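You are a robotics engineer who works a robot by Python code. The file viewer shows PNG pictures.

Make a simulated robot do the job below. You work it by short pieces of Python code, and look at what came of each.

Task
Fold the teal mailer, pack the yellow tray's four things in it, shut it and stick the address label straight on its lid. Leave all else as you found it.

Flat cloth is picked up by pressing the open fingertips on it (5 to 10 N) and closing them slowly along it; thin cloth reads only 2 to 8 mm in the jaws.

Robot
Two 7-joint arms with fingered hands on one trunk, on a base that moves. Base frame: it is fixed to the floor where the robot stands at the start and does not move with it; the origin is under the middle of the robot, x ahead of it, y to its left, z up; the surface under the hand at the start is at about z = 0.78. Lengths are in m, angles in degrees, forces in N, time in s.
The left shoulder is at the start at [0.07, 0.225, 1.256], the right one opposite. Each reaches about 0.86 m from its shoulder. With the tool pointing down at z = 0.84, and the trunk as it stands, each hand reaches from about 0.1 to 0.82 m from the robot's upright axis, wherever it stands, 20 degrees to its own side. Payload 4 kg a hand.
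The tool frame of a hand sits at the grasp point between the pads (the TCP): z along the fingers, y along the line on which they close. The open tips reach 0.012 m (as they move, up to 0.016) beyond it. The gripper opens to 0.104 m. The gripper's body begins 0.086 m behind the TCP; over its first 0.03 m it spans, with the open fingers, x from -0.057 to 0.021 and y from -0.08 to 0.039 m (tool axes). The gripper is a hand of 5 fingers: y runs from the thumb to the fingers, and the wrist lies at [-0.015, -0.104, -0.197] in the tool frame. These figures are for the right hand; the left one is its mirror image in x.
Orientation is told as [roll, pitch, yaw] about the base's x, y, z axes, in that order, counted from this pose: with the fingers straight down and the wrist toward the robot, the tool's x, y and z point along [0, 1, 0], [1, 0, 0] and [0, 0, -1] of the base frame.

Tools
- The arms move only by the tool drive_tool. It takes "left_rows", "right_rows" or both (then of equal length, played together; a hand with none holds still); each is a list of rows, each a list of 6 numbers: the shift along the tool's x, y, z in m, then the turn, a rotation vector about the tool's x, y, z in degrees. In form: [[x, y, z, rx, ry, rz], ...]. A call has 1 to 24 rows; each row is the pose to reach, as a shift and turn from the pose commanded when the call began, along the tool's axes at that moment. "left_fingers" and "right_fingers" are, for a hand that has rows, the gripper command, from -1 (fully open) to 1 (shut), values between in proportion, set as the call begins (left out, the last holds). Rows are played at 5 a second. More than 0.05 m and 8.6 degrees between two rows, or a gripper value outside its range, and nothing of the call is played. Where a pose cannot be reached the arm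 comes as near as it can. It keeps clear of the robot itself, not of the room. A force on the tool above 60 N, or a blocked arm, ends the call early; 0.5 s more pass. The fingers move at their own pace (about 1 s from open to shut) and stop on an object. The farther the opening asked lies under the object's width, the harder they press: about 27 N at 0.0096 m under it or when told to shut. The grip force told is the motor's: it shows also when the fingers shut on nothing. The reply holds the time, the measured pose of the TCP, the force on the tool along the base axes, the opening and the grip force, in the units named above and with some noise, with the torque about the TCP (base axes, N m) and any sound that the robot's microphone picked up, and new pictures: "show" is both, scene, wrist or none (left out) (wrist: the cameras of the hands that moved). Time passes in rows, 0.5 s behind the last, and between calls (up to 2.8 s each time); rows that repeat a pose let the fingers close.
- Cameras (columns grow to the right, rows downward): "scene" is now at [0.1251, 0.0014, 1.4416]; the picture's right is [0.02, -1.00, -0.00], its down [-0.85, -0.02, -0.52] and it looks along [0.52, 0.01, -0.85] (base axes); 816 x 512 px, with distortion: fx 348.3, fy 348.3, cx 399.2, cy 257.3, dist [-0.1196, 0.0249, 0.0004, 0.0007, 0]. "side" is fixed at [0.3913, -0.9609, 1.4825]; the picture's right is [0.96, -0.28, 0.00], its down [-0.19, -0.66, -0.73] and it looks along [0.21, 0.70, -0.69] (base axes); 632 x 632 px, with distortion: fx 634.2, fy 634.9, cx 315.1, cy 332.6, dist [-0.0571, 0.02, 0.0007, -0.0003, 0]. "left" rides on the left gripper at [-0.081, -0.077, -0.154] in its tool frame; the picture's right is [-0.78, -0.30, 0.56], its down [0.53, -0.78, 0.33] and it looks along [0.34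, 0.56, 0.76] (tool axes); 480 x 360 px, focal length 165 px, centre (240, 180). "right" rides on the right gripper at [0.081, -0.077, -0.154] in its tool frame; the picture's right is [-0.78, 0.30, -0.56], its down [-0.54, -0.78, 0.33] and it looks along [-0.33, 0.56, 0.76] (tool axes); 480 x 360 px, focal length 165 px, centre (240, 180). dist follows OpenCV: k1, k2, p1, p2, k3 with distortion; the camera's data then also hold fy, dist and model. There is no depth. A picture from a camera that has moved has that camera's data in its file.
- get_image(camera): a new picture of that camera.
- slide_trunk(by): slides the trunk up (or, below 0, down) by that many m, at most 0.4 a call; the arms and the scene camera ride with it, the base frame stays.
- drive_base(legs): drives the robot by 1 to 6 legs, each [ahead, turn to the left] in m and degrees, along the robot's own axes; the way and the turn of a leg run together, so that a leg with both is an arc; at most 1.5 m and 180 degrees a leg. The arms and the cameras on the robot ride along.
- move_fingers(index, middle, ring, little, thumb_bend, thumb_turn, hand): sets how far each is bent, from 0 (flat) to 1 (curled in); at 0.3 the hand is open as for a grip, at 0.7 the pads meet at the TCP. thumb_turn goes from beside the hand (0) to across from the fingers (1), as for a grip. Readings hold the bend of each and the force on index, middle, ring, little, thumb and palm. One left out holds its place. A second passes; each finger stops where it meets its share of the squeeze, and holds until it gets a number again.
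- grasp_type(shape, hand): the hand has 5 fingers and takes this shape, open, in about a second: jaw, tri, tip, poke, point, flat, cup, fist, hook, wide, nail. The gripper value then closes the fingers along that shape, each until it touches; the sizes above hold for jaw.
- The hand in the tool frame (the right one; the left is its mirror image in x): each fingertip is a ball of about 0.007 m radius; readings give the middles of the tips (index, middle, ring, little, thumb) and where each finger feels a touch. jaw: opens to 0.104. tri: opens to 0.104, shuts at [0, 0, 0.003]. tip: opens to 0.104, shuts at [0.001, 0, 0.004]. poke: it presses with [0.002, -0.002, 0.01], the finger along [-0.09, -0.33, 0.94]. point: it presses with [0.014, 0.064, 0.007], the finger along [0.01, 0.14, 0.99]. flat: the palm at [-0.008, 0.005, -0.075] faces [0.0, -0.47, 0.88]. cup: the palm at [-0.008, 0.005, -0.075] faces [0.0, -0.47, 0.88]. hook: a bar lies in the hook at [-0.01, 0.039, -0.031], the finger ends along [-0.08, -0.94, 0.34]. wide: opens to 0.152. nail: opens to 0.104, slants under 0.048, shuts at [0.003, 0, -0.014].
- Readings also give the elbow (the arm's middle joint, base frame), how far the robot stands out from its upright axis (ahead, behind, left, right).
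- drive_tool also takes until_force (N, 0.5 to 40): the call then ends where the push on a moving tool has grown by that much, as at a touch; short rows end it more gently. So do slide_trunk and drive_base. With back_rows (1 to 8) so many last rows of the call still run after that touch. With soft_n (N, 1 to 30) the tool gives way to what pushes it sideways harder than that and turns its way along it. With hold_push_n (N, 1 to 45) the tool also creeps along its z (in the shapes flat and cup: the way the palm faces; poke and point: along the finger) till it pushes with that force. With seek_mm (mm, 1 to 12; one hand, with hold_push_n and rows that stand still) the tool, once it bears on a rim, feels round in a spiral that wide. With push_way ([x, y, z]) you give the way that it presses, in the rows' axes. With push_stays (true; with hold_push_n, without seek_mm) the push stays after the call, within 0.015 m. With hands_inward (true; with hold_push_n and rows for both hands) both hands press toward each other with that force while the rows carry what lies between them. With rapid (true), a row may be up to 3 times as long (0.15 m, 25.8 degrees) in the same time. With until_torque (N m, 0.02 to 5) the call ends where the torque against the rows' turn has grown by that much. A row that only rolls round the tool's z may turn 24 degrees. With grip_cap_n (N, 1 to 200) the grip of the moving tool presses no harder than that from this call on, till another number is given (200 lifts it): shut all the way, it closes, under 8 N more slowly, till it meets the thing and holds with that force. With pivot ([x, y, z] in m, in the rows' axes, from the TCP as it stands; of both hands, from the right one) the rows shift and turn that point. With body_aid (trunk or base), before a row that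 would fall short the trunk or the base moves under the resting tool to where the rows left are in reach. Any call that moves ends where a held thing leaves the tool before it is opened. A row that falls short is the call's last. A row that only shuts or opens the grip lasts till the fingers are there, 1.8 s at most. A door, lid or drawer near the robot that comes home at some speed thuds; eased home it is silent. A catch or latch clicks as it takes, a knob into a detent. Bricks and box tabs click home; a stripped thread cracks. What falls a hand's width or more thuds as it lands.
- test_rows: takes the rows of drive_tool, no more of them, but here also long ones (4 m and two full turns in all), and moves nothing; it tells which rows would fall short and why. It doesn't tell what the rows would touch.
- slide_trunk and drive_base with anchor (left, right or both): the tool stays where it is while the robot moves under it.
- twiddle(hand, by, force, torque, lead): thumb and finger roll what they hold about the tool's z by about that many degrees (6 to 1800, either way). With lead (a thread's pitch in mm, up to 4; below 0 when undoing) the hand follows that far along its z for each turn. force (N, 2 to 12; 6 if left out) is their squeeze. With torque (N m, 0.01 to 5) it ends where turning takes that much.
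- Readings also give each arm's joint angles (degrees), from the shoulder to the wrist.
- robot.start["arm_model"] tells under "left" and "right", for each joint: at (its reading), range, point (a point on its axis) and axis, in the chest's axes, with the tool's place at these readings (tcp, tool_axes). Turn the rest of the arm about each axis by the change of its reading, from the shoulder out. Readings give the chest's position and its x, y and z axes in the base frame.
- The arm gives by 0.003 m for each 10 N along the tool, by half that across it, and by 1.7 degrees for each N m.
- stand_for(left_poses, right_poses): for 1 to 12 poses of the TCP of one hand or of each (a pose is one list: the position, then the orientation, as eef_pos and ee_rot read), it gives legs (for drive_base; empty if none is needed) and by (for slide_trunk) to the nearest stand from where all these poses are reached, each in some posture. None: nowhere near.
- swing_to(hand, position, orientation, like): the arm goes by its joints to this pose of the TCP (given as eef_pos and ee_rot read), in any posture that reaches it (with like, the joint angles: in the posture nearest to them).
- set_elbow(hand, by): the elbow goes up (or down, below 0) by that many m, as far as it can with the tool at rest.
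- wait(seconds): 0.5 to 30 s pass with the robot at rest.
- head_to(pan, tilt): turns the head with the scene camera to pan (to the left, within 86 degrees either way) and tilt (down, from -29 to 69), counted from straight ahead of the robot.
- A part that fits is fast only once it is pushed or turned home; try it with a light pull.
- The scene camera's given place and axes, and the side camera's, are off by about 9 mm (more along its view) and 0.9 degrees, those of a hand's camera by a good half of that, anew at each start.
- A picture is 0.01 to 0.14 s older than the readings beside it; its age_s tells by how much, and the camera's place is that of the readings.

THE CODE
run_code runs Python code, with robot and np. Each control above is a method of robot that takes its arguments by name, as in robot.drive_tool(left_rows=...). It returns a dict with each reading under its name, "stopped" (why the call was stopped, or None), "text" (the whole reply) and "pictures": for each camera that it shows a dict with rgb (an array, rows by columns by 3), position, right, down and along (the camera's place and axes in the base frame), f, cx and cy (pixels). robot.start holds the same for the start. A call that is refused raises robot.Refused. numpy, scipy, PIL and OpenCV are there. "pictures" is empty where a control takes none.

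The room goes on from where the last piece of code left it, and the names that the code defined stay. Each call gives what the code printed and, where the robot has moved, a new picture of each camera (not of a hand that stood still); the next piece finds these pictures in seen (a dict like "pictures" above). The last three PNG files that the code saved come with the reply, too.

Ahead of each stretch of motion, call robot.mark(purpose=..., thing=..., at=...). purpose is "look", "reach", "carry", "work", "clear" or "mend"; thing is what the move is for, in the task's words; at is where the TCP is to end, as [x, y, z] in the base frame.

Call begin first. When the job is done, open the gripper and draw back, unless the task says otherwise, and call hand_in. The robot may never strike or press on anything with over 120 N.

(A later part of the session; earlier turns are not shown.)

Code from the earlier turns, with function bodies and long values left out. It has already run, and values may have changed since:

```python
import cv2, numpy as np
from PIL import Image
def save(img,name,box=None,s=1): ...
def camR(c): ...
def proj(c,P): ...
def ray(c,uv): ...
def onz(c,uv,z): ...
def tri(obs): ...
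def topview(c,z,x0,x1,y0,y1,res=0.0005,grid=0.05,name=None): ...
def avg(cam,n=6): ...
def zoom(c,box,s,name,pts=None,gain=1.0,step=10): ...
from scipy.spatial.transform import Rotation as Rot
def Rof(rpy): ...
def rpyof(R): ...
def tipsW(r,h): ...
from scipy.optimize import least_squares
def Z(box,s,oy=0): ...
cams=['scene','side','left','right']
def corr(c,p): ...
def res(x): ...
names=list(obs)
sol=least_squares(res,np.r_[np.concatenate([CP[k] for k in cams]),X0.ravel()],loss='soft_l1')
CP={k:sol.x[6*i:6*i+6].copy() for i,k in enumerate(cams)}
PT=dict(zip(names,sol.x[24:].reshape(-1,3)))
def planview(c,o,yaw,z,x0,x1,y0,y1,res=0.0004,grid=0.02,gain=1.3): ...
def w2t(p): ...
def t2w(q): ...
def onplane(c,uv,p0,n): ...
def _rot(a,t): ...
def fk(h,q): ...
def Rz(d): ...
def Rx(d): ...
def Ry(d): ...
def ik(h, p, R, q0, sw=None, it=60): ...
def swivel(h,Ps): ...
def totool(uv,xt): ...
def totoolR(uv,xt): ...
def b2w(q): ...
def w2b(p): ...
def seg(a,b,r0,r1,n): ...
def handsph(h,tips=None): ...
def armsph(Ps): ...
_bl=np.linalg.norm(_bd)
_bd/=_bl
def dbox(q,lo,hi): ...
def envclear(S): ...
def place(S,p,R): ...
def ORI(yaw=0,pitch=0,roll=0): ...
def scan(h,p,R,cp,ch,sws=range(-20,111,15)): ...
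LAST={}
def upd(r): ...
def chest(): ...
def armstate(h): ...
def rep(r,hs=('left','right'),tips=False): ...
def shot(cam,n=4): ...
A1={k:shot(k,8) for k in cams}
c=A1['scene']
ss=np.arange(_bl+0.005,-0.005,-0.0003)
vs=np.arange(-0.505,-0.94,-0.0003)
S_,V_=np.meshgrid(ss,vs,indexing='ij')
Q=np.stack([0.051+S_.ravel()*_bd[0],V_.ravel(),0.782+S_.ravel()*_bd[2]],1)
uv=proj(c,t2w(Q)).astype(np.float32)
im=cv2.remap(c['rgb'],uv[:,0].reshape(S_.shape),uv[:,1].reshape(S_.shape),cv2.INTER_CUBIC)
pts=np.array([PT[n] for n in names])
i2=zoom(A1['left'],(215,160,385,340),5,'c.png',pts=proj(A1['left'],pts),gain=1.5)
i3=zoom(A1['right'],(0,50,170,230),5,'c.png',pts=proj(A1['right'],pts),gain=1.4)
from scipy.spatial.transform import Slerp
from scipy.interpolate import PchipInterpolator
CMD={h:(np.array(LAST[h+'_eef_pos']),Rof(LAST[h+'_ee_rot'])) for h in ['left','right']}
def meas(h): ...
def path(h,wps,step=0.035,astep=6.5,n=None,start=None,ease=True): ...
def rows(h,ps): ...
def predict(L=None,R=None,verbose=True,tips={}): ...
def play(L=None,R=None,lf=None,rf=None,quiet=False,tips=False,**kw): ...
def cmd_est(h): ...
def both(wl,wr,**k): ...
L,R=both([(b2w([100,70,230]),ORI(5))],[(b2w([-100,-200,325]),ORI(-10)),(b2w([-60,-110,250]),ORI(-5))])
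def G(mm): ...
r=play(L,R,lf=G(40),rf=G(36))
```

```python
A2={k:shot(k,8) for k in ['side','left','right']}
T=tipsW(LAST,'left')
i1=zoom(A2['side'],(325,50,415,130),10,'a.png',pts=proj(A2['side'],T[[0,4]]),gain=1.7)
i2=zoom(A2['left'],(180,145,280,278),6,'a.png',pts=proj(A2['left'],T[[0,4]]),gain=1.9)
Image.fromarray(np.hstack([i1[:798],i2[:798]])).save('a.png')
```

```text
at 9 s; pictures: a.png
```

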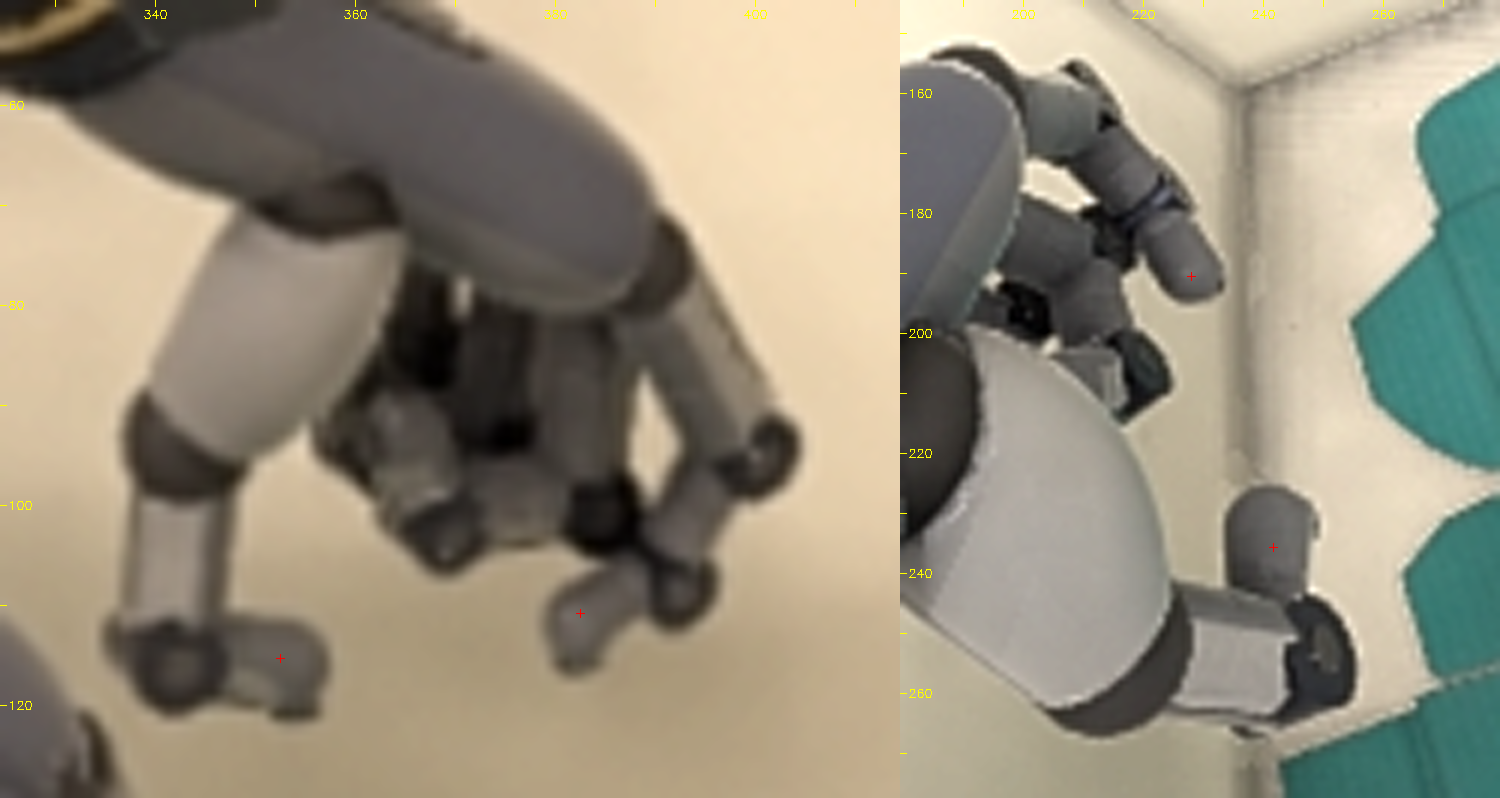

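```python
pL,RL=meas('left'); sdc=A2['side']; z10=Z((325,50),10)
for n,uv,xt in [('MCP',(665,265),-0.022),('PIP',(760,458),-0.016),('DIP',(678,592),-0.012),('tip',(582,622),-0.002),('nail',(572,674),-0.002),('tMCP',(165,440),-0.01),('tIP',(175,675),-0.012),('ttip',(288,660),-0.002),('tn0',(272,718),-0.005),('tn1',(320,718),-0.005),('mPIP',(600,518),0.005),('mDIP',(442,540),0.005)]:
    print(n,totool(z10(*uv),xt))
cp,Rc=chest()
for pos,o in [((-35,-40,10),(0,0,0)),((-35,-30,10),(-15,0,0)),((-35,-20,10),(-30,0,0)),((-35,-30,10),(-15,-15,0))]:
    s=scan('right',b2w(pos),ORI(*o),cp,-18.4,sws=[-15,0,15,30,45,60,75,90,105,120])
    print(pos,o,[(a,int(b*1000)) for a,b,c,_ in s])
    R=path('right',[(b2w((pos[0]-10,pos[1]-10,120)),ORI(*o)),(b2w(pos),None)]); predict(R=R)
```

```text
MCP [-22.   27.1 -81.4]
PIP [-16.   50.7 -43.6]
DIP [-12.   39.5 -20.5]
tip [ -2.  27. -13.]
nail [-2.  25.8 -3.9]
tMCP [-10.  -54.1 -60.2]
tIP [-12.  -52.2 -21.1]
ttip [ -2.  -27.4 -15.3]
tn0 [ -5.  -31.3  -7. ]
tn1 [ -5.  -22.5  -5.5]
mPIP [  5.   32.7 -27.6]
mDIP [  5.    3.3 -28.3]
(-35, -40, 10) (0, 0, 0) [(-15, 83), (0, 65), (15, 47), (30, 31), (45, 19), (60, 11), (75, 6), (90, 11), (105, 29), (120, 48)]
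 pred right n 9 err 0.0000 q [  49.   -3. -107.   67.   12.  -57.   89.] sw [77, 77, 77, 76, 76, 76, 75, 75, 75] 75 {'wall': 214, 'back': 287, 'board': 6, 'disp': 69}
 pred hand-hand 65
(-35, -30, 10) (-15, 0, 0) [(-15, 90), (0, 87), (15, 67), (30, 50), (45, 36), (60, 28), (75, 26), (90, 34), (105, 51), (120, 74)]
 pred right n 9 err 0.0000 q [  47.   -9. -106.   62.   13.  -66.  100.] sw [77, 76, 74, 73, 72, 72, 71, 71, 71] 71 {'wall': 181, 'back': 294, 'board': 24, 'disp': 63}
 pred hand-hand 40
(-35, -20, 10) (-30, 0, 0) [(0, 89), (15, 88), (30, 70), (45, 57), (60, 49), (75, 48), (90, 58)]
 pred right n 10 err 0.0000 q [  44.  -15. -105.   53.   14.  -74.  109.] sw [76, 73, 69, 67, 67] 67 {'wall': 153, 'back': 298, 'board': 42, 'disp': 60}
 pred hand-hand 21
(-35, -30, 10) (-15, -15, 0) [(-15, 54), (0, 54), (15, 54), (30, 54), (45, 50), (60, 42), (75, 38), (90, 39), (105, 53)]
 pred right n 9 err 0.0000 q [  44.  -10. -114.   62.   -4.  -72.  113.] sw [77, 76, 75, 74, 73, 73, 73, 73, 73] 73 {'wall': 180, 'back': 299, 'board': 36, 'disp': 27}
 pred hand-hand 53
at 9 s; pictures: none, as the robot has not moved
```

```python
robot.mark(purpose='reach',thing='teal mailer',at=list(map(float,b2w([205,105,25]))))
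r=robot.set_elbow(hand='left',by=-0.04); rep(r,['left'])
r=robot.set_elbow(hand='right',by=-0.22); rep(r,['right'])
r=robot.slide_trunk(by=-0.035); rep(r)
for h in ['left','right']: CMD[h]=meas(h)
NI=np.array([-0.0015,0.0253,-0.0041])   # index nail edge, left tool frame
def at(pB,Rm,off): return (b2w(pB)-Rm@np.array(off),Rm)
RN=ORI(19,10,0); nrm=np.array([0.946,0.324,0]); E0=np.array([228.3,115,0])
RP=ORI(-10,0,0)
L,R=both([at(E0+7*nrm+[-15,-8,70],RN,NI),at(E0+7*nrm+[0,0,14],RN,NI)],[(b2w([-52,-65,90]),RP),(b2w([-50,-60,27]),RP)])
predict(L,R);
```

```text
t 10.5 stopped None
  left B [ 99.3  68.4 231.2] rot [0.2, 0.3, 4.3] F [0.5, 0.9, -0.6] w 0.0412 ff [0.1, 0.0, 0.0, 0.0, 0.1, 0.1] q [15.9, 2.6, 1.9, 110.2, -10.4, -91.4, 17.2] sw 2 ('wall', 105)
t 12.2 stopped None
  right B [ -60.6 -111.6  249.6] rot [-0.1, 0.2, -5.9] F [-0.3, 0.4, -0.4] w 0.0352 ff [0.0, 0.0, 0.1, 0.1, 0.0, 0.1] q [21.3, -2.4, -47.4, 112.7, -7.4, -98.8, 34.0] sw 15 ('board', 88)
t 13.3 stopped None
  left B [ 99.5  69.9 197.2] rot [0.2, 0.0, 4.5] F [0.2, 0.0, -0.1] w 0.0412 ff [0.0, 0.0, 0.0, 0.0, 0.0, 0.0] q [16.0, 2.4, 2.0, 110.2, -10.7, -91.3, 16.9] sw 2 ('wall', 104)
  right B [ -60.9 -110.8  214.9] rot [-0.2, 0.0, -5.9] F [0.9, 0.2, 0.6] w 0.0352 ff [0.0, 0.0, 0.0, 0.0, 0.0, 0.0] q [21.1, -2.7, -47.2, 112.7, -7.9, -98.8, 33.6] sw 14 ('board', 67)
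 pred left n 8 err 0.0000 q [ 34.   6.   8.  49. -13. -60.  31.] sw [1, 1, 0, 0, 0, 0, 0, 0] 0 {'wall': 21, 'back': 76, 'board': 291, 'disp': 122}
 pred right n 8 err 0.0000 q [ 14.  -5. -55.  82. -20. -69.  52.] sw [13, 12, 12, 11, 10, 10, 10, 10] 10 {'wall': 221, 'back': 298, 'board': 51, 'disp': 70}
 pred hand-hand 27
at 13 s; pictures: scene, right, left, side
```

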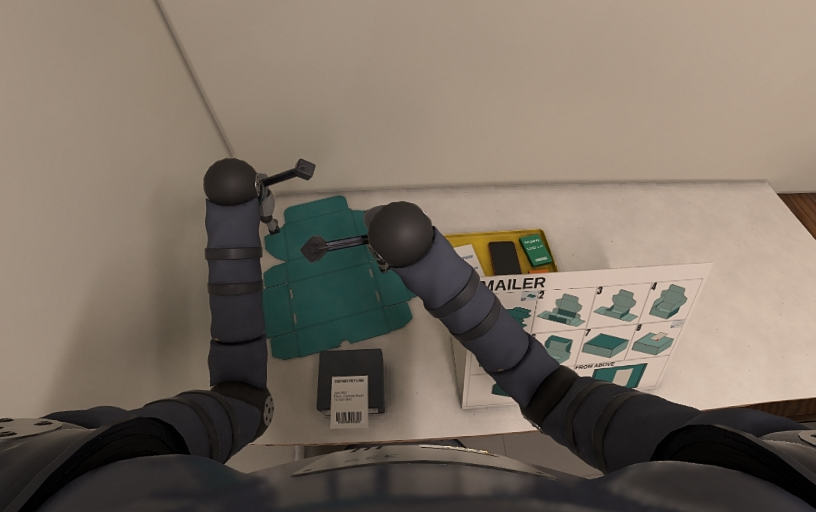

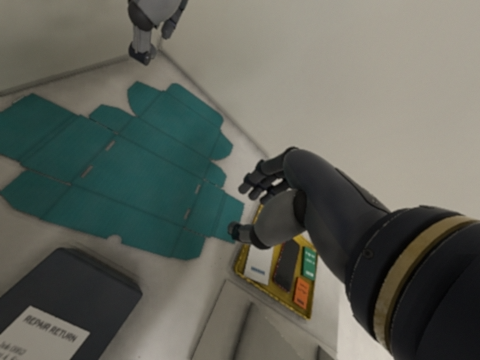

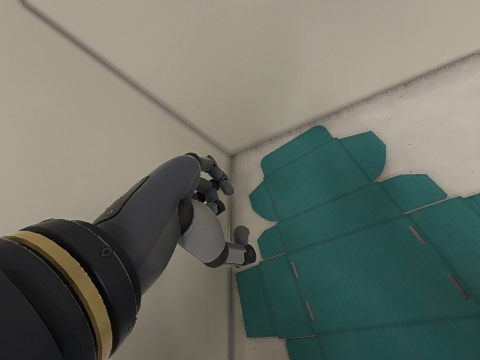

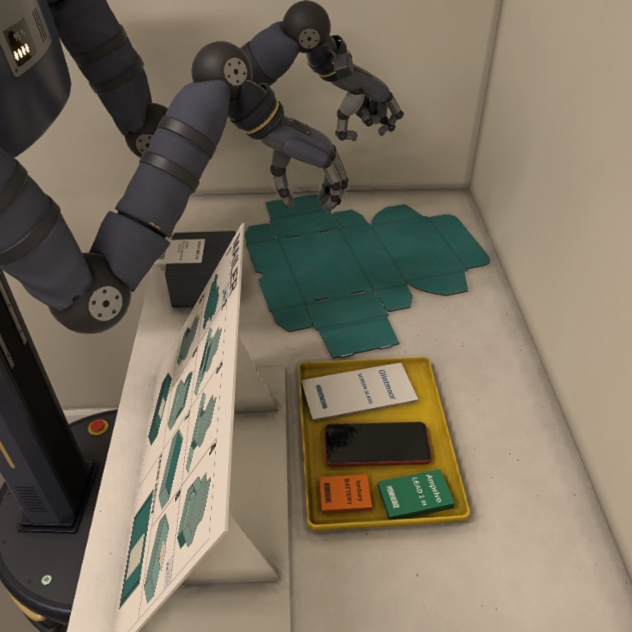

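```python
r=play(L,R,rf=G(66),tips=True)
robot.mark(purpose='work',thing='teal mailer',at=list(map(float,b2w([-50,-60,11]))))
R=path('right',[(b2w([-50,-60,6]),RP)],step=0.005,ease=False)
r=play(R=R,until_force=6,tips=True)
print(r['text'])
```

```text
t 15.5 stopped None
  left B [210.3 109.3  10.3] rot [0.0, 10.2, 18.3] F [-0.5, -0.7, 0.3] w 0.041 ff [0.0, 0.1, 0.0, 0.0, 0.1, 0.0] q [34.2, 11.6, -4.7, 48.8, -3.7, -60.8, 37.6] sw 14 ('wall', 73)
    tips B [[238.1, 117.3, 19.6], [213.0, 120.0, 57.8], [205.1, 133.6, 65.8], [200.8, 145.2, 71.6], [186.8, 99.5, 30.7]]
  right B [-49.7 -58.8  24.6] rot [0.2, 0.3, -10.3] F [-0.6, 0.2, -0.5] w 0.0658 ff [0.1, 0.0, 0.0, 0.0, 0.0, 0.0] q [20.4, -1.5, -63.6, 81.3, -13.4, -71.2, 59.6] sw 22 ('board', 35)
    tips B [[-9.4, -59.5, 20.4], [-11.9, -75.9, 21.1], [-13.9, -92.9, 24.4], [-16.9, -106.4, 36.4], [-90.4, -52.0, 21.6]]
t 16.9 stopped stopped in row 5 (right hand): the force on the tool changed by as much as was asked; the commanded pose now lies on the row's line, as far along as the tool got right_touch: [-, [-0.0071, 0.0401, 0.0125], -, -, -]
  right B [-48.8 -59.7  16.9] rot [0.3, -0.2, -10.3] F [0.6, 0.6, 0.1] w 0.0662 ff [0.0, 0.3, 0.0, 0.1, 0.0, 0.0] q [20.0, -1.6, -63.6, 79.8, -14.3, -69.5, 60.1] sw 22 ('board', 32)
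    tips B [[-8.5, -60.3, 13.1], [-11.0, -76.8, 13.7], [-13.0, -93.8, 17.0], [-16.1, -107.3, 29.0], [-89.5, -52.9, 13.6]]
time: 16.9
left_eef_pos: [0.8785, 0.0374, 0.788]
left_ee_rot: [0.0, 10.2, 18.3]
left_contact_force: [-0.7, 1.2, -0.4]
left_moment: [0.0, -0.03, -0.01]
left_grip_width: 0.041
left_finger_force: 0.1
left_shape: nail
left_bend: [0.65, 0.93, 0.95, 0.96, 0.43, 1.0]
left_finger forces: [0.0, 0.1, 0.0, 0.0, 0.1, 0.1]
left_fingertips: [[-0.0015, 0.0268, -0.0143], [0.0093, -0.0025, -0.0478], [0.0247, -0.0069, -0.0551], [0.037, -0.0082, -0.0608], [-0.0016, -0.0286, -0.0156]]
left_joint angles: [34.2, 11.6, -4.7, 48.9, -3.7, -60.9, 37.6]
left_elbow: [0.5087, 0.1014, 1.0612]
right_eef_pos: [0.6172, -0.1287, 0.7949]
right_ee_rot: [0.3, -0.2, -10.3]
right_contact_force: [0.6, 0.6, 0.1]
right_moment: [0.06, 0.0, -0.01]
right_grip_width: 0.0662
right_finger_force: 0.1
right_shape: jaw
right_bend: [0.45, 0.45, 0.44, 0.47, 0.45, 0.99]
right_finger forces: [0.0, 0.3, 0.0, 0.1, 0.0, 0.0]
right_fingertips: [[0.0061, 0.0398, 0.004], [-0.0105, 0.0401, 0.0033], [-0.0276, 0.041, -0.0001], [-0.0414, 0.0402, -0.0122], [-0.0001, -0.0413, 0.0032]]
right_touch: [-, [-0.0071, 0.0401, 0.0125], -, -, -]
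right_joint angles: [20.0, -1.6, -63.6, 79.8, -14.3, -69.5, 60.1]
right_elbow: [0.2846, -0.3339, 1.0097]
right joints allow a turn about the tool's z of: [10.0, -140.0]
trunk travel left (down, up): [-0.811, 0.129]
robot x, y, heading: [0.1668, -0.0908, -18.4]
stands out: [0.7, 0.27, 0.417, 0.308]
chest position: [0.1664, -0.0892, 1.3153]
chest axes: [[0.9495, -0.3139, -0.0002], [0.3139, 0.9495, -0.0002], [0.0002, 0.0001, 1.0]]
head pan, tilt: [1.1, 58.6]
stopped in row 5 (right hand): the force on the tool changed by as much as was asked; the commanded pose now lies on the row's line, as far along as the tool got
at 17 s; pictures: scene, right, left, side
```

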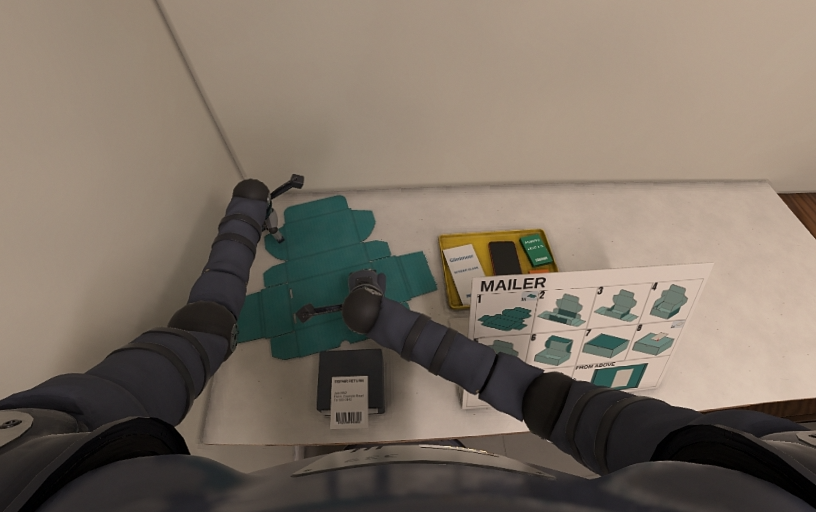

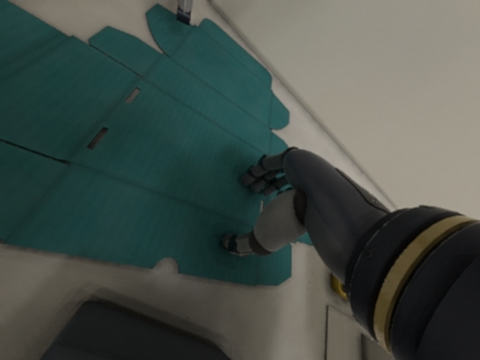

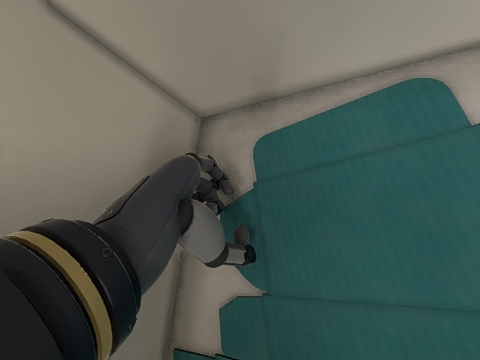

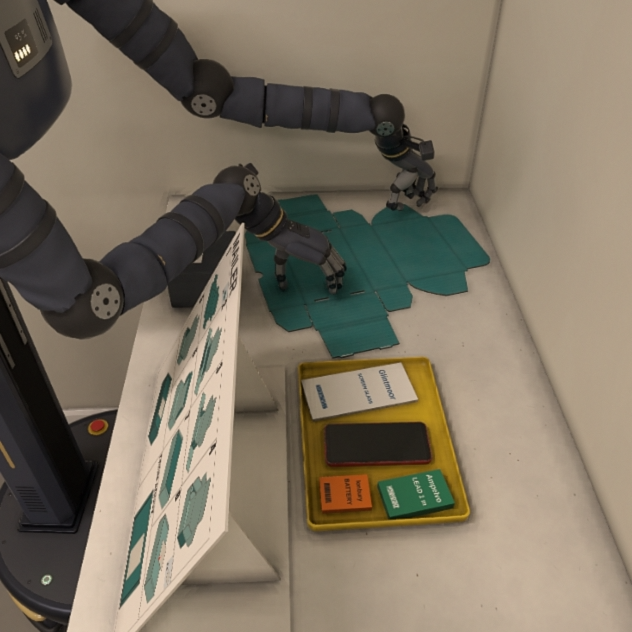

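```python
r=play(R=[CMD['right']]*5,hold_push_n=15,push_stays=True,tips=True); print(r.get('right_touch'))
_res0=res
def res2(x):
    X=x[24:].reshape(-1,3)
    zs=[X[names.index(n),2] for n in ['sLF','sLB','sRF','sRB','iLF','iLB','iRF','iRB','fL','fR','eLB','eRB','eLF','eRF']]
    return np.r_[_res0(x),(np.array(zs)-0.7815)/0.0006]
sol=least_squares(res2,sol.x,loss='soft_l1')
CP={k:sol.x[6*i:6*i+6].copy() for i,k in enumerate(cams)}
for k in cams: print(k,np.round(CP[k][:3]*1000,1),np.round(np.degrees(CP[k][3:]),2))
PT=dict(zip(names,sol.x[24:].reshape(-1,3)))
cen=np.mean([PT[n] for n in ['sLF','sLB','sRF','sRB']],0)
d=(PT['iLF']+PT['iLB']-PT['iRF']-PT['iRB']); BYAW=np.degrees(np.arctan2(-d[0],d[1])); ZT=0.780; BO=np.array([cen[0],cen[1],ZT])
print(cen,BYAW,{n:np.round(w2b(PT[n]),1).tolist() for n in ['sLF','sRB','iLF','iRB','fL','fR','eLB','eRF','lFL','lBR']})
cl=shot('left'); cr=shot('right')
i1=planview(cl,BO,BYAW,0.782,0.12,0.30,0.0,0.18,res=0.00025,gain=1.8)
i2=planview(cr,BO,BYAW,0.782,-0.13,0.05,-0.04,0.14,res=0.00025,gain=2.2)
Image.fromarray(np.hstack([i1[:720],i2[:720]])).save('a.png')
pL,RL=meas('left'); print('nail',w2b(pL+RL@NI))
```

```text
t 18.1 stopped None right_touch: [[0.0102, 0.0435, 0.0114], [-0.0104, 0.0396, 0.0124], -, -, [0.0029, -0.0475, 0.0112]]
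  right B [-46.6 -60.2  15.8] rot [0.4, -0.4, -10.4] F [-2.0, -2.3, 14.5] w 0.0657 ff [1.9, 6.4, 0.0, 0.0, 6.8, 0.0] q [20.0, -1.8, -63.4, 79.1, -14.6, -68.9, 60.3] sw 22 ('board', 32)
    tips B [[-6.4, -60.9, 12.1], [-9.2, -77.0, 13.3], [-10.9, -94.3, 16.0], [-14.1, -107.9, 28.0], [-88.4, -52.9, 12.8]]
[[0.0102, 0.0435, 0.0114], [-0.0104, 0.0396, 0.0124], None, None, [0.0029, -0.0475, 0.0112]]
scene [-4.8  2.4 -3.7] [-0.74  0.73 -0.36]
side [-4.1 -4.3  5.2] [-0.07 -0.02 -0.37]
left [-0.4 -3.6 -4.8] [-0.05 -0.15  0.19]
right [-0.   3.3 -8.8] [-0.05  0.56  0.14]
[ 0.66632097 -0.06998714  0.78159554] -0.6564025691191434 {'sLF': [-32.4, 96.5, 1.6], 'sRB': [32.1, -96.5, 1.6], 'iLF': [-55.0, 232.9, 1.5], 'iRB': [56.0, -233.4, 1.6], 'fL': [217.3, 145.3, 1.6], 'fR': [218.1, -144.8, 1.3], 'eLB': [106.3, 156.5, 1.5], 'eRF': [-105.2, -157.5, 1.6], 'lFL': [-290.6, 52.2, 73.8], 'lBR': [-218.6, -34.1, 75.0]}
nail [234.25472951 117.10100468   9.99968487]
at 18 s; pictures: scene, side, a.png
```

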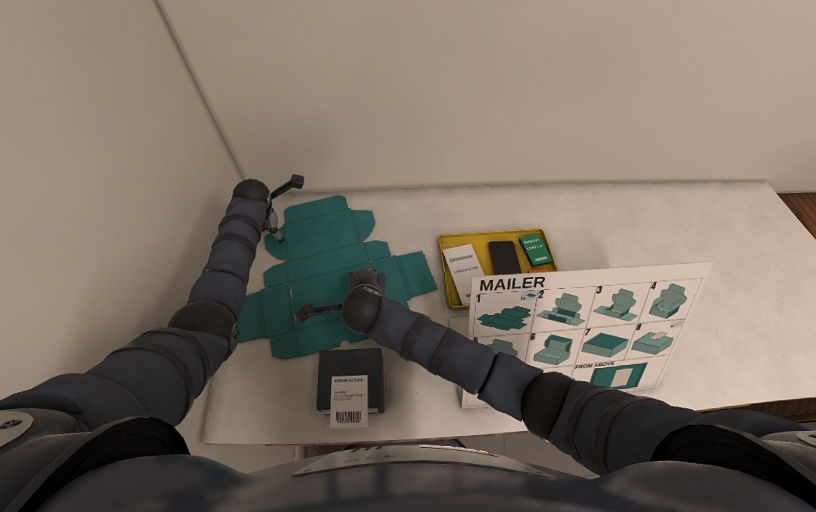

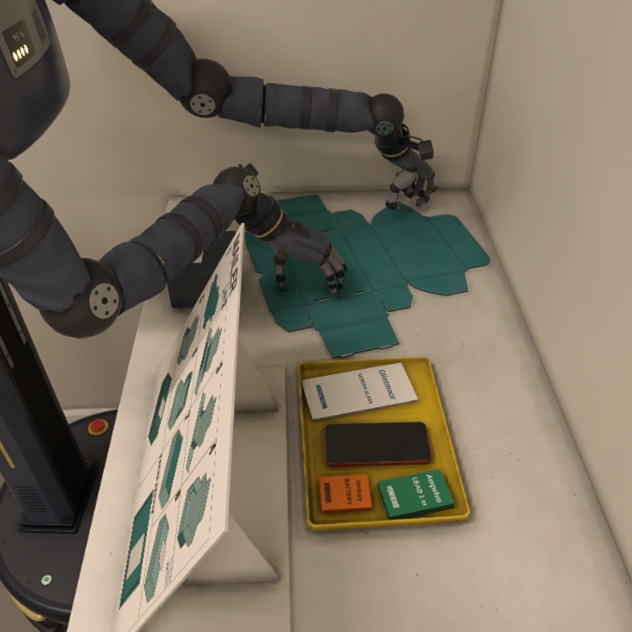

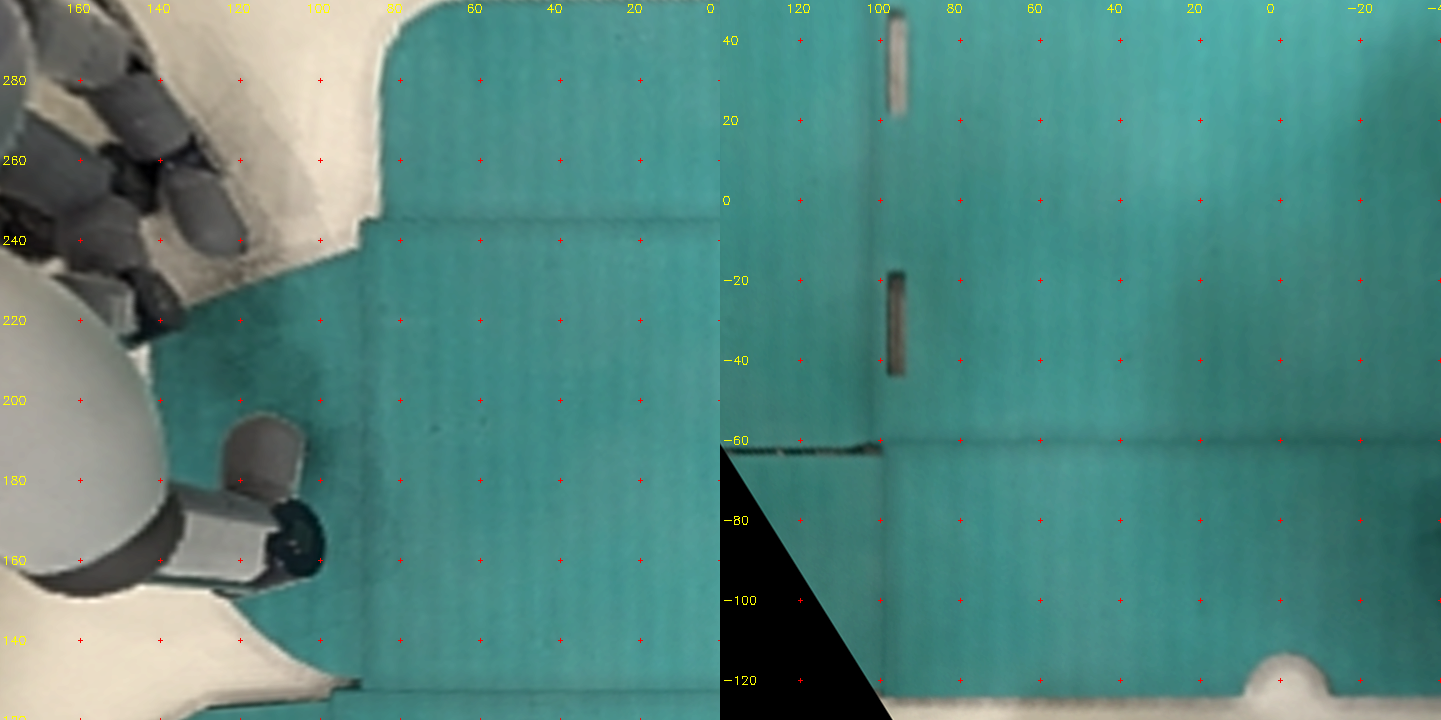

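```python
def nail(h,off): p,Rm=meas(h); return np.round(w2b(p+Rm@np.array(off)),1)
BO=BO+np.array([0.0015,-0.001,0])
E0=np.array([228.3,115,0])
robot.mark(purpose='work',thing='teal mailer',at=list(map(float,at(E0,RN,NI)[0])))
L=path('left',[at(E0+5*nrm+[0,0,-4],RN,NI)],step=0.003,ease=False)
r=play(L=L,until_force=2.5,tips=True); print(nail('left',NI),r.get('left_touch'),LAST['right_contact_force'])
```

```text
t 20.2 stopped stopped in row 6 (left hand): the force on the tool changed by as much as was asked; the commanded pose now lies on the row's line, as far along as the tool got left_touch: [[-0.0034, 0.0305, -0.0081], -, -, -, -] right_touch: [[0.0097, 0.0423, 0.0122], [-0.0103, 0.0393, 0.0116], -, -, [0.0024, -0.0465, 0.0106]]
  left B [207.3 109.1  -1.7] rot [-0.1, 10.0, 18.2] F [-0.2, -0.9, 1.1] w 0.0405 ff [1.8, 0.0, 0.1, 0.0, 0.0, 0.1] q [34.9, 11.1, -5.0, 45.3, -4.3, -58.0, 38.3] sw 14 ('wall', 77)
    tips B [[235.1, 117.0, 7.7], [209.8, 119.8, 45.8], [201.9, 133.4, 53.7], [197.7, 145.0, 59.5], [183.8, 99.4, 18.6]]
[232.1 115.9  -2.1] [[-0.0034, 0.0305, -0.0081], None, None, None, None] [-1.8, -1.7, 12.4]
at 20 s; pictures: scene, left, side
```

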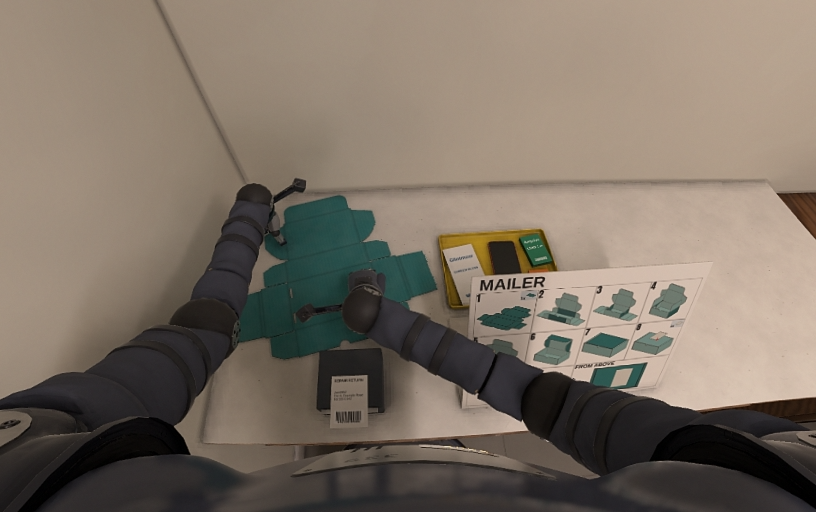

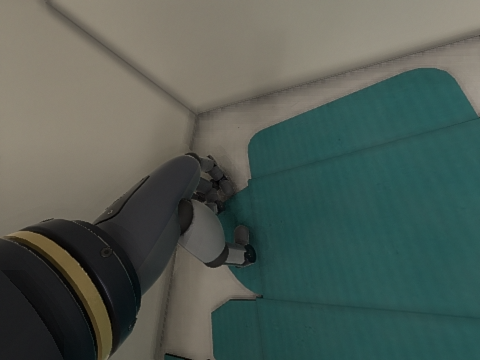

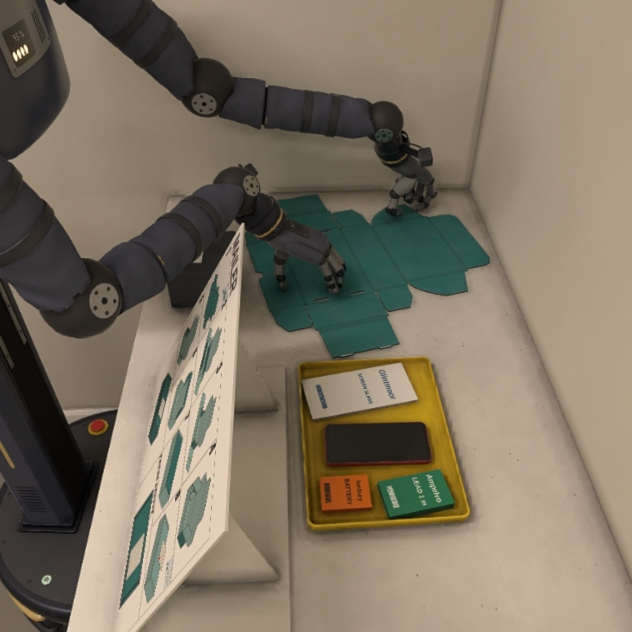

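```python
def still(h,n=4,t=0.5):
    T=[];F=[];P=[]
    for i in range(n):
        r=robot.wait(seconds=t); upd(r); F.append(r[h+'_contact_force']); P.append(r[h+'_eef_pos']); T.append(r.get(h+'_touch'))
    return T,np.round(np.mean(F,0),2),np.mean(P,0)
T,F,P=still('left',5); print(T,F,w2b(P))
cl=shot('left',8); sd_=shot('side',8); cr=shot('right',8)
tp=tipsW(LAST,'left')[[0]]
u,v=proj(sd_,tp)[0].astype(int); u2,v2=proj(cr,tp)[0].astype(int); print(u2,v2)
i1=zoom(cl,(205,165,265,225),10,'a.png',pts=proj(cl,tp),gain=2.4); i2=zoom(sd_,(u-30,v-35,u+30,v+25),10,'a.png',pts=proj(sd_,tp),gain=1.8)
Image.fromarray(np.hstack([i1,i2])).save('a.png')
```

```text
[[[-0.0042, 0.0289, -0.0069], None, None, None, None], [[-0.0033, 0.032, -0.0065], None, None, None, None], [[-0.0037, 0.0318, -0.0066], None, None, None, None], [[-0.0039, 0.0325, -0.0088], None, None, None, None], [[-0.0044, 0.0319, -0.0071], None, None, None, None]] [ 0.26 -0.16  1.04] [207.62676659 108.75287756  -1.08      ]
180 9
at 23 s; pictures: scene, side, a.png
```

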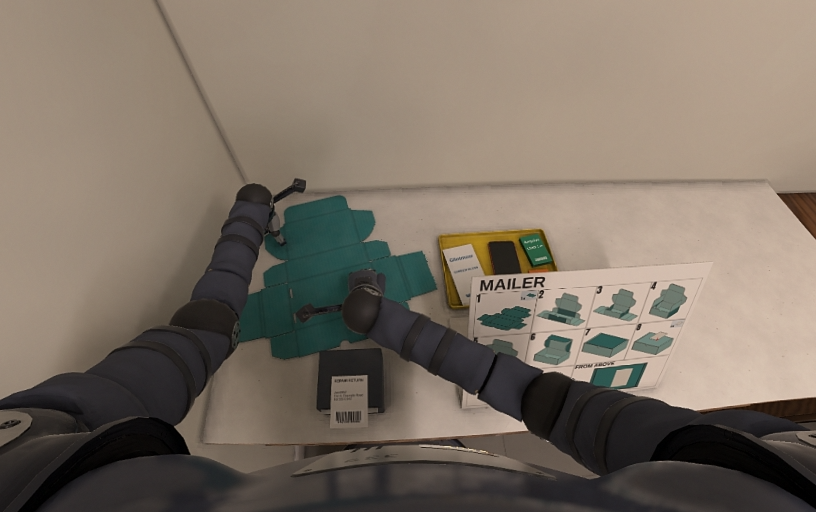

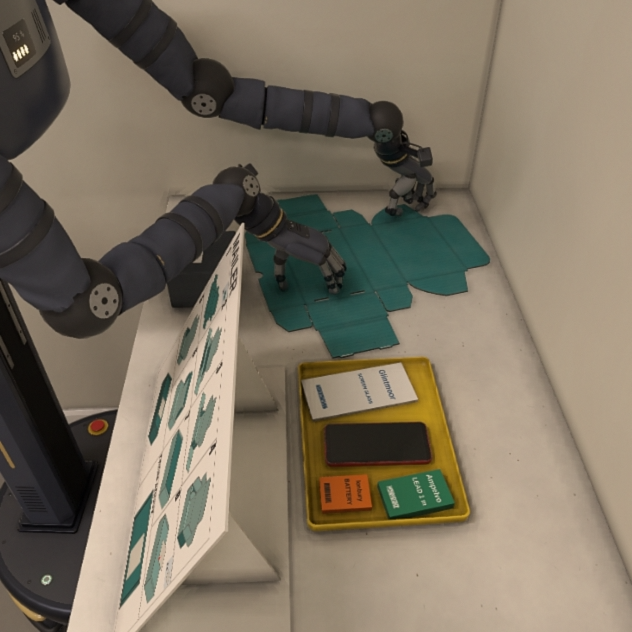

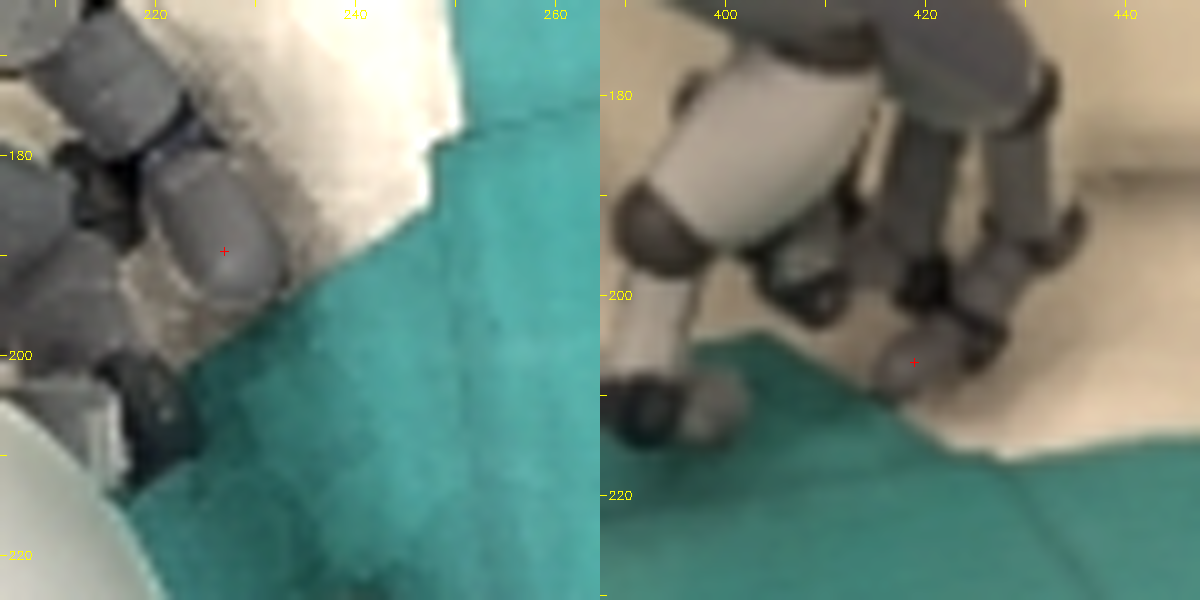

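```python
p,Rm=CMD['left']; dirw=Rz(BYAW)@(-nrm)
L=path('left',[(p+dirw*0.010+[0,0,-0.0006],Rm)],step=0.002,ease=False)
r=play(L=L,until_force=4,tips=True); print(nail('left',NI),r.get('left_touch'),LAST['right_contact_force'])
def closeup(h,fi,name='a.png',w=30,s=10,others=('side',)):
    tp=tipsW(LAST,h)[[fi]]; ims=[]
    for k in (h,)+tuple(others):
        c=shot(k,6); u,v=proj(c,tp)[0].astype(int); H,W=c['rgb'].shape[:2]
        u=int(np.clip(u,w,W-w)); v=int(np.clip(v,w,H-w))
        g=170/max(np.percentile(c['rgb'][v-w:v+w,u-w:u+w].max(2),75),30)
        ims.append(zoom(c,(u-w,v-w,u+w,v+w),s,name,pts=proj(c,tp),gain=g))
    Image.fromarray(np.hstack(ims)).save(name)
closeup('left',0)
```

```text
t 24.4 stopped stopped in row 6 (left hand): the force on the tool changed by as much as was asked; the commanded pose now lies on the row's line, as far along as the tool got left_touch: [[0.001, 0.0237, -0.0072], -, -, -, -] right_touch: [[0.0101, 0.0415, 0.0117], [-0.0096, 0.0396, 0.0113], -, -, [0.0026, -0.0461, 0.0117]]
  left B [203.8 108.4  -0.7] rot [-0.1, 9.9, 18.2] F [4.8, 1.3, 1.7] w 0.0418 ff [5.2, 0.0, 0.1, 0.0, 0.0, 0.0] q [33.8, 11.0, -4.9, 47.5, -4.6, -59.0, 38.6] sw 14 ('wall', 77)
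    tips B [[232.0, 117.2, 7.4], [206.2, 119.2, 46.8], [198.3, 132.8, 54.7], [194.0, 144.3, 60.5], [180.1, 98.7, 19.6]]
[228.5 115.3  -1. ] [[0.001, 0.0237, -0.0072], None, None, None, None] [-1.6, -1.6, 15.8]
at 24 s; pictures: scene, left, side, a.png
```

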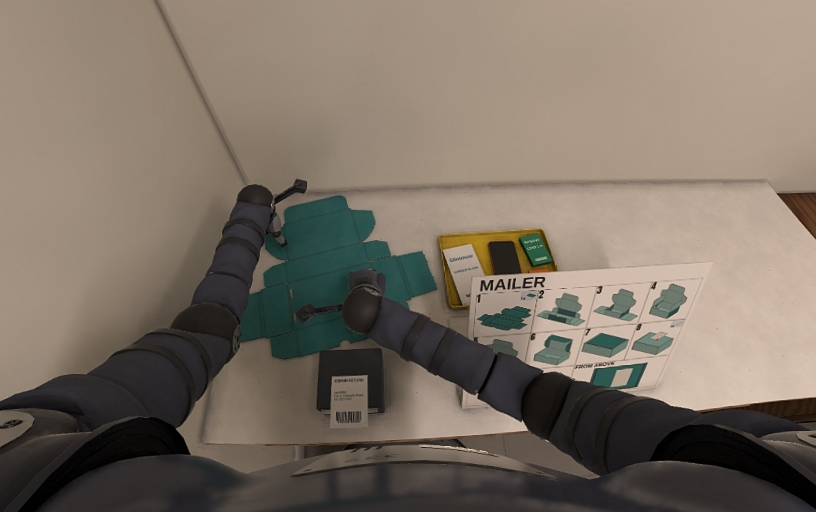

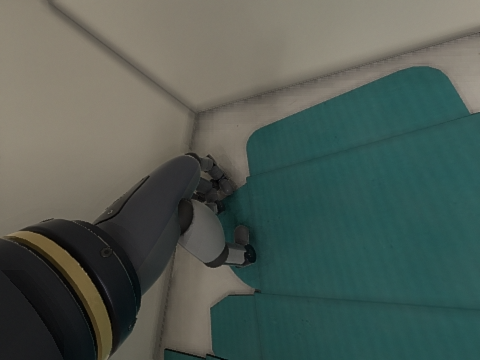

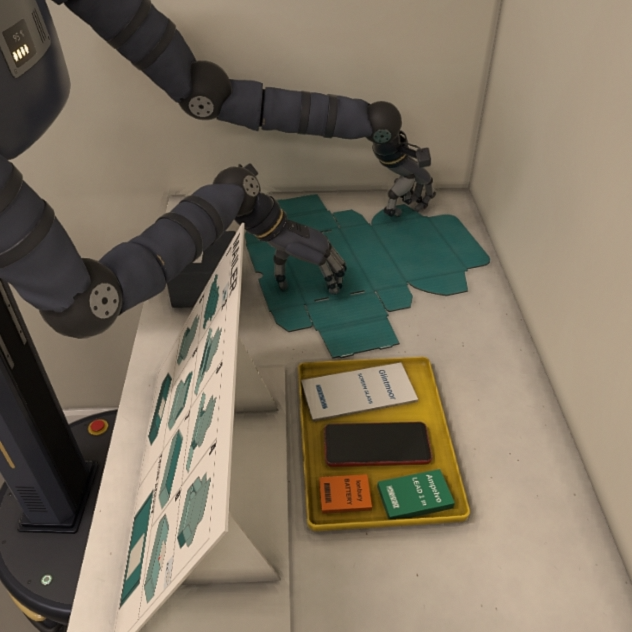

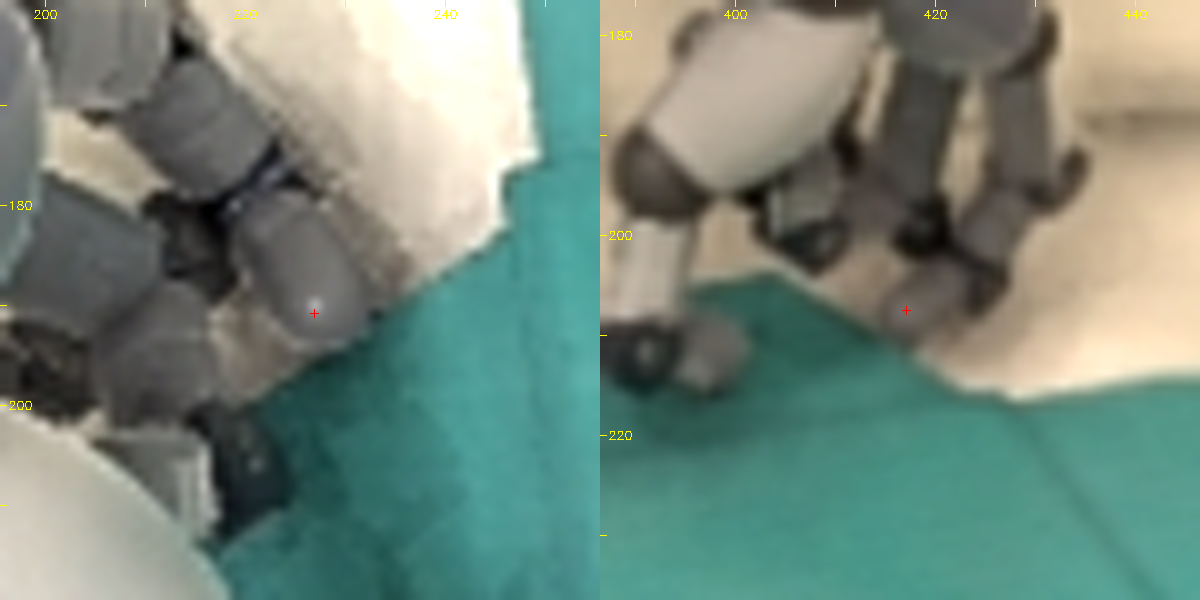

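```python
p,Rm=CMD['left']; N0=w2b(p+Rm@NI); print(N0)
def arcB(th,r,Y,x0=62,z0=1): t=np.radians(th); return np.array([x0+r*np.cos(t),Y,z0+r*np.sin(t)])
r0=N0[0]-62
L=[at(arcB(th,r0-dr,N0[1],z0=N0[2]),Rm,NI) for th,dr in [(0.7,0.2),(1.8,0.3),(3.5,0.4),(6,0.6),(9,0.8),(12,1.0),(12,1.0),(12,1.0)]]
r=play(L=L,tips=True); print(nail('left',NI),r.get('left_touch'),LAST['right_contact_force'])
closeup('left',0)
```

```text
[227.70668612 115.07389532  -1.63683858]
t 26.3 stopped None left_touch: [[0.0032, 0.0232, -0.0067], -, -, -, -] right_touch: [[0.0105, 0.0422, 0.0113], [-0.0107, 0.038, 0.0117], -, -, [0.0026, -0.0474, 0.0106]]
  left B [199.6 108.   32.3] rot [0.0, 10.0, 18.3] F [5.2, 4.1, 0.2] w 0.0418 ff [6.3, 0.0, 0.0, 0.0, 0.0, 0.0] q [31.5, 11.7, -4.2, 57.4, -3.8, -66.7, 37.4] sw 14 ('wall', 71)
    tips B [[229.1, 116.5, 40.2], [202.1, 118.7, 79.8], [194.2, 132.2, 87.8], [189.9, 143.8, 93.6], [176.0, 98.2, 52.6]]
[224.3 114.9  31.9] [[0.0032, 0.0232, -0.0067], None, None, None, None] [-1.3, -2.5, 15.1]
at 26 s; pictures: scene, left, side, a.png
```

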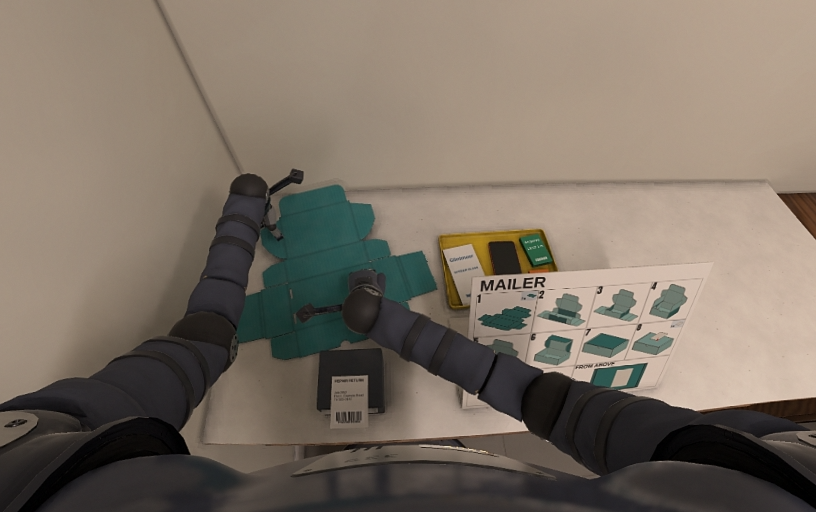

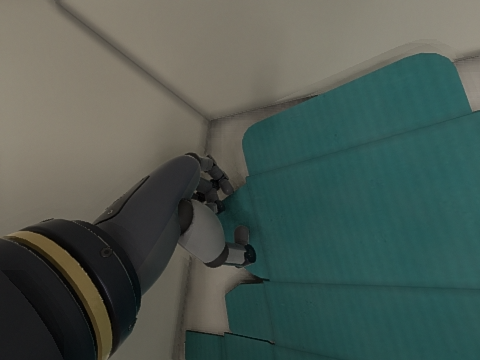

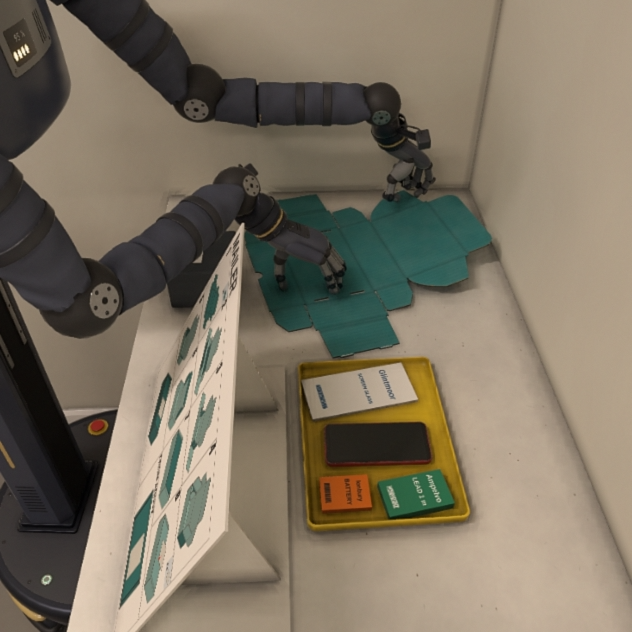

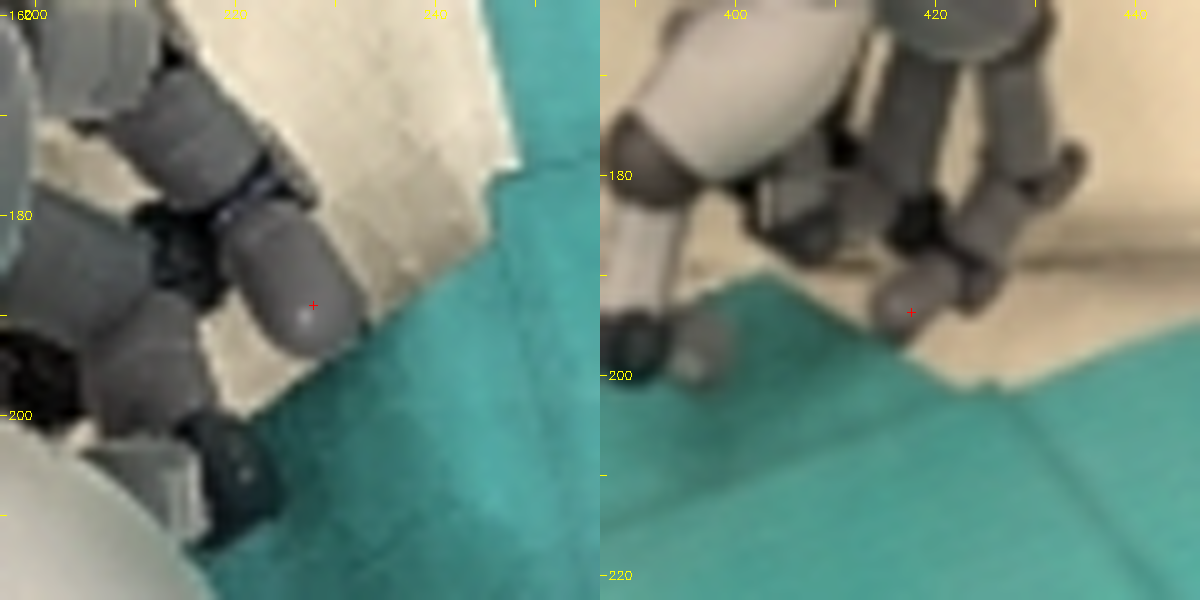

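```python
NC=np.array([0.0,0.0235,-0.0065])
p,Rm=CMD['left']; N1=w2b(p+Rm@NC); r1=np.hypot(N1[0]-62,N1[2]-1.5); th1=np.degrees(np.arctan2(N1[2]-1.5,N1[0]-62)); print(N1,r1,th1)
def lidpose(th,r,Y=None):
    f=(th-th1)/(110-th1)
    return at(arcB(th,r,N1[1] if Y is None else Y,z0=1.5),ORI(19-12*f,10-20*f,0),NC)
ths=[13,16,20,25,30,35,40,45,49,52,54,54,54]
L=[lidpose(t,r1-0.5*(t-th1)/42) for t in ths]
predict(L=L)
predict(L=L+[lidpose(t,r1) for t in range(60,126,5)])
r=play(L=L,tips=True); print(nail('left',NC),r.get('left_touch'),LAST['right_contact_force'])
```

```text
[221.33332665 116.05747706  35.27875917] 162.87453315994094 11.969518693777786
 pred left n 13 err 0.0000 q [ 16.  15.  -4.  96.  -5. -82.  35.] sw [14, 14, 15, 16, 16, 17, 17] 17 {'wall': 27, 'back': 86, 'board': 320, 'disp': 164}
 pred hand-hand 80
 pred left n 27 err 0.0000 q [-25.  16.  -9. 131. -22. -65.  44.] sw [14, 15, 17, 18, 19, 19] 18 {'wall': 26, 'back': 86, 'board': 224, 'disp': 99}
 pred hand-hand 33
t 29.8 stopped None right_touch: [[0.0095, 0.0419, 0.0118], [-0.0097, 0.0383, 0.0107], -, -, [0.0031, -0.0474, 0.0115]]
  left B [135.9 110.7 125.7] rot [0.1, 1.7, 13.6] F [-1.0, -1.8, 0.1] w 0.0411 ff [0.0, 0.0, 0.0, 0.1, 0.0, 0.1] q [16.6, 14.5, -4.0, 94.9, -4.7, -81.6, 34.9] sw 17 ('wall', 51)
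    tips B [[162.6, 116.2, 138.4], [132.6, 119.3, 173.6], [124.8, 133.2, 181.0], [120.6, 144.8, 186.8], [109.1, 102.1, 142.1]]
[158.9 116.5 131.5] None [-1.4, -1.4, 14.8]
at 30 s; pictures: scene, left, side
```

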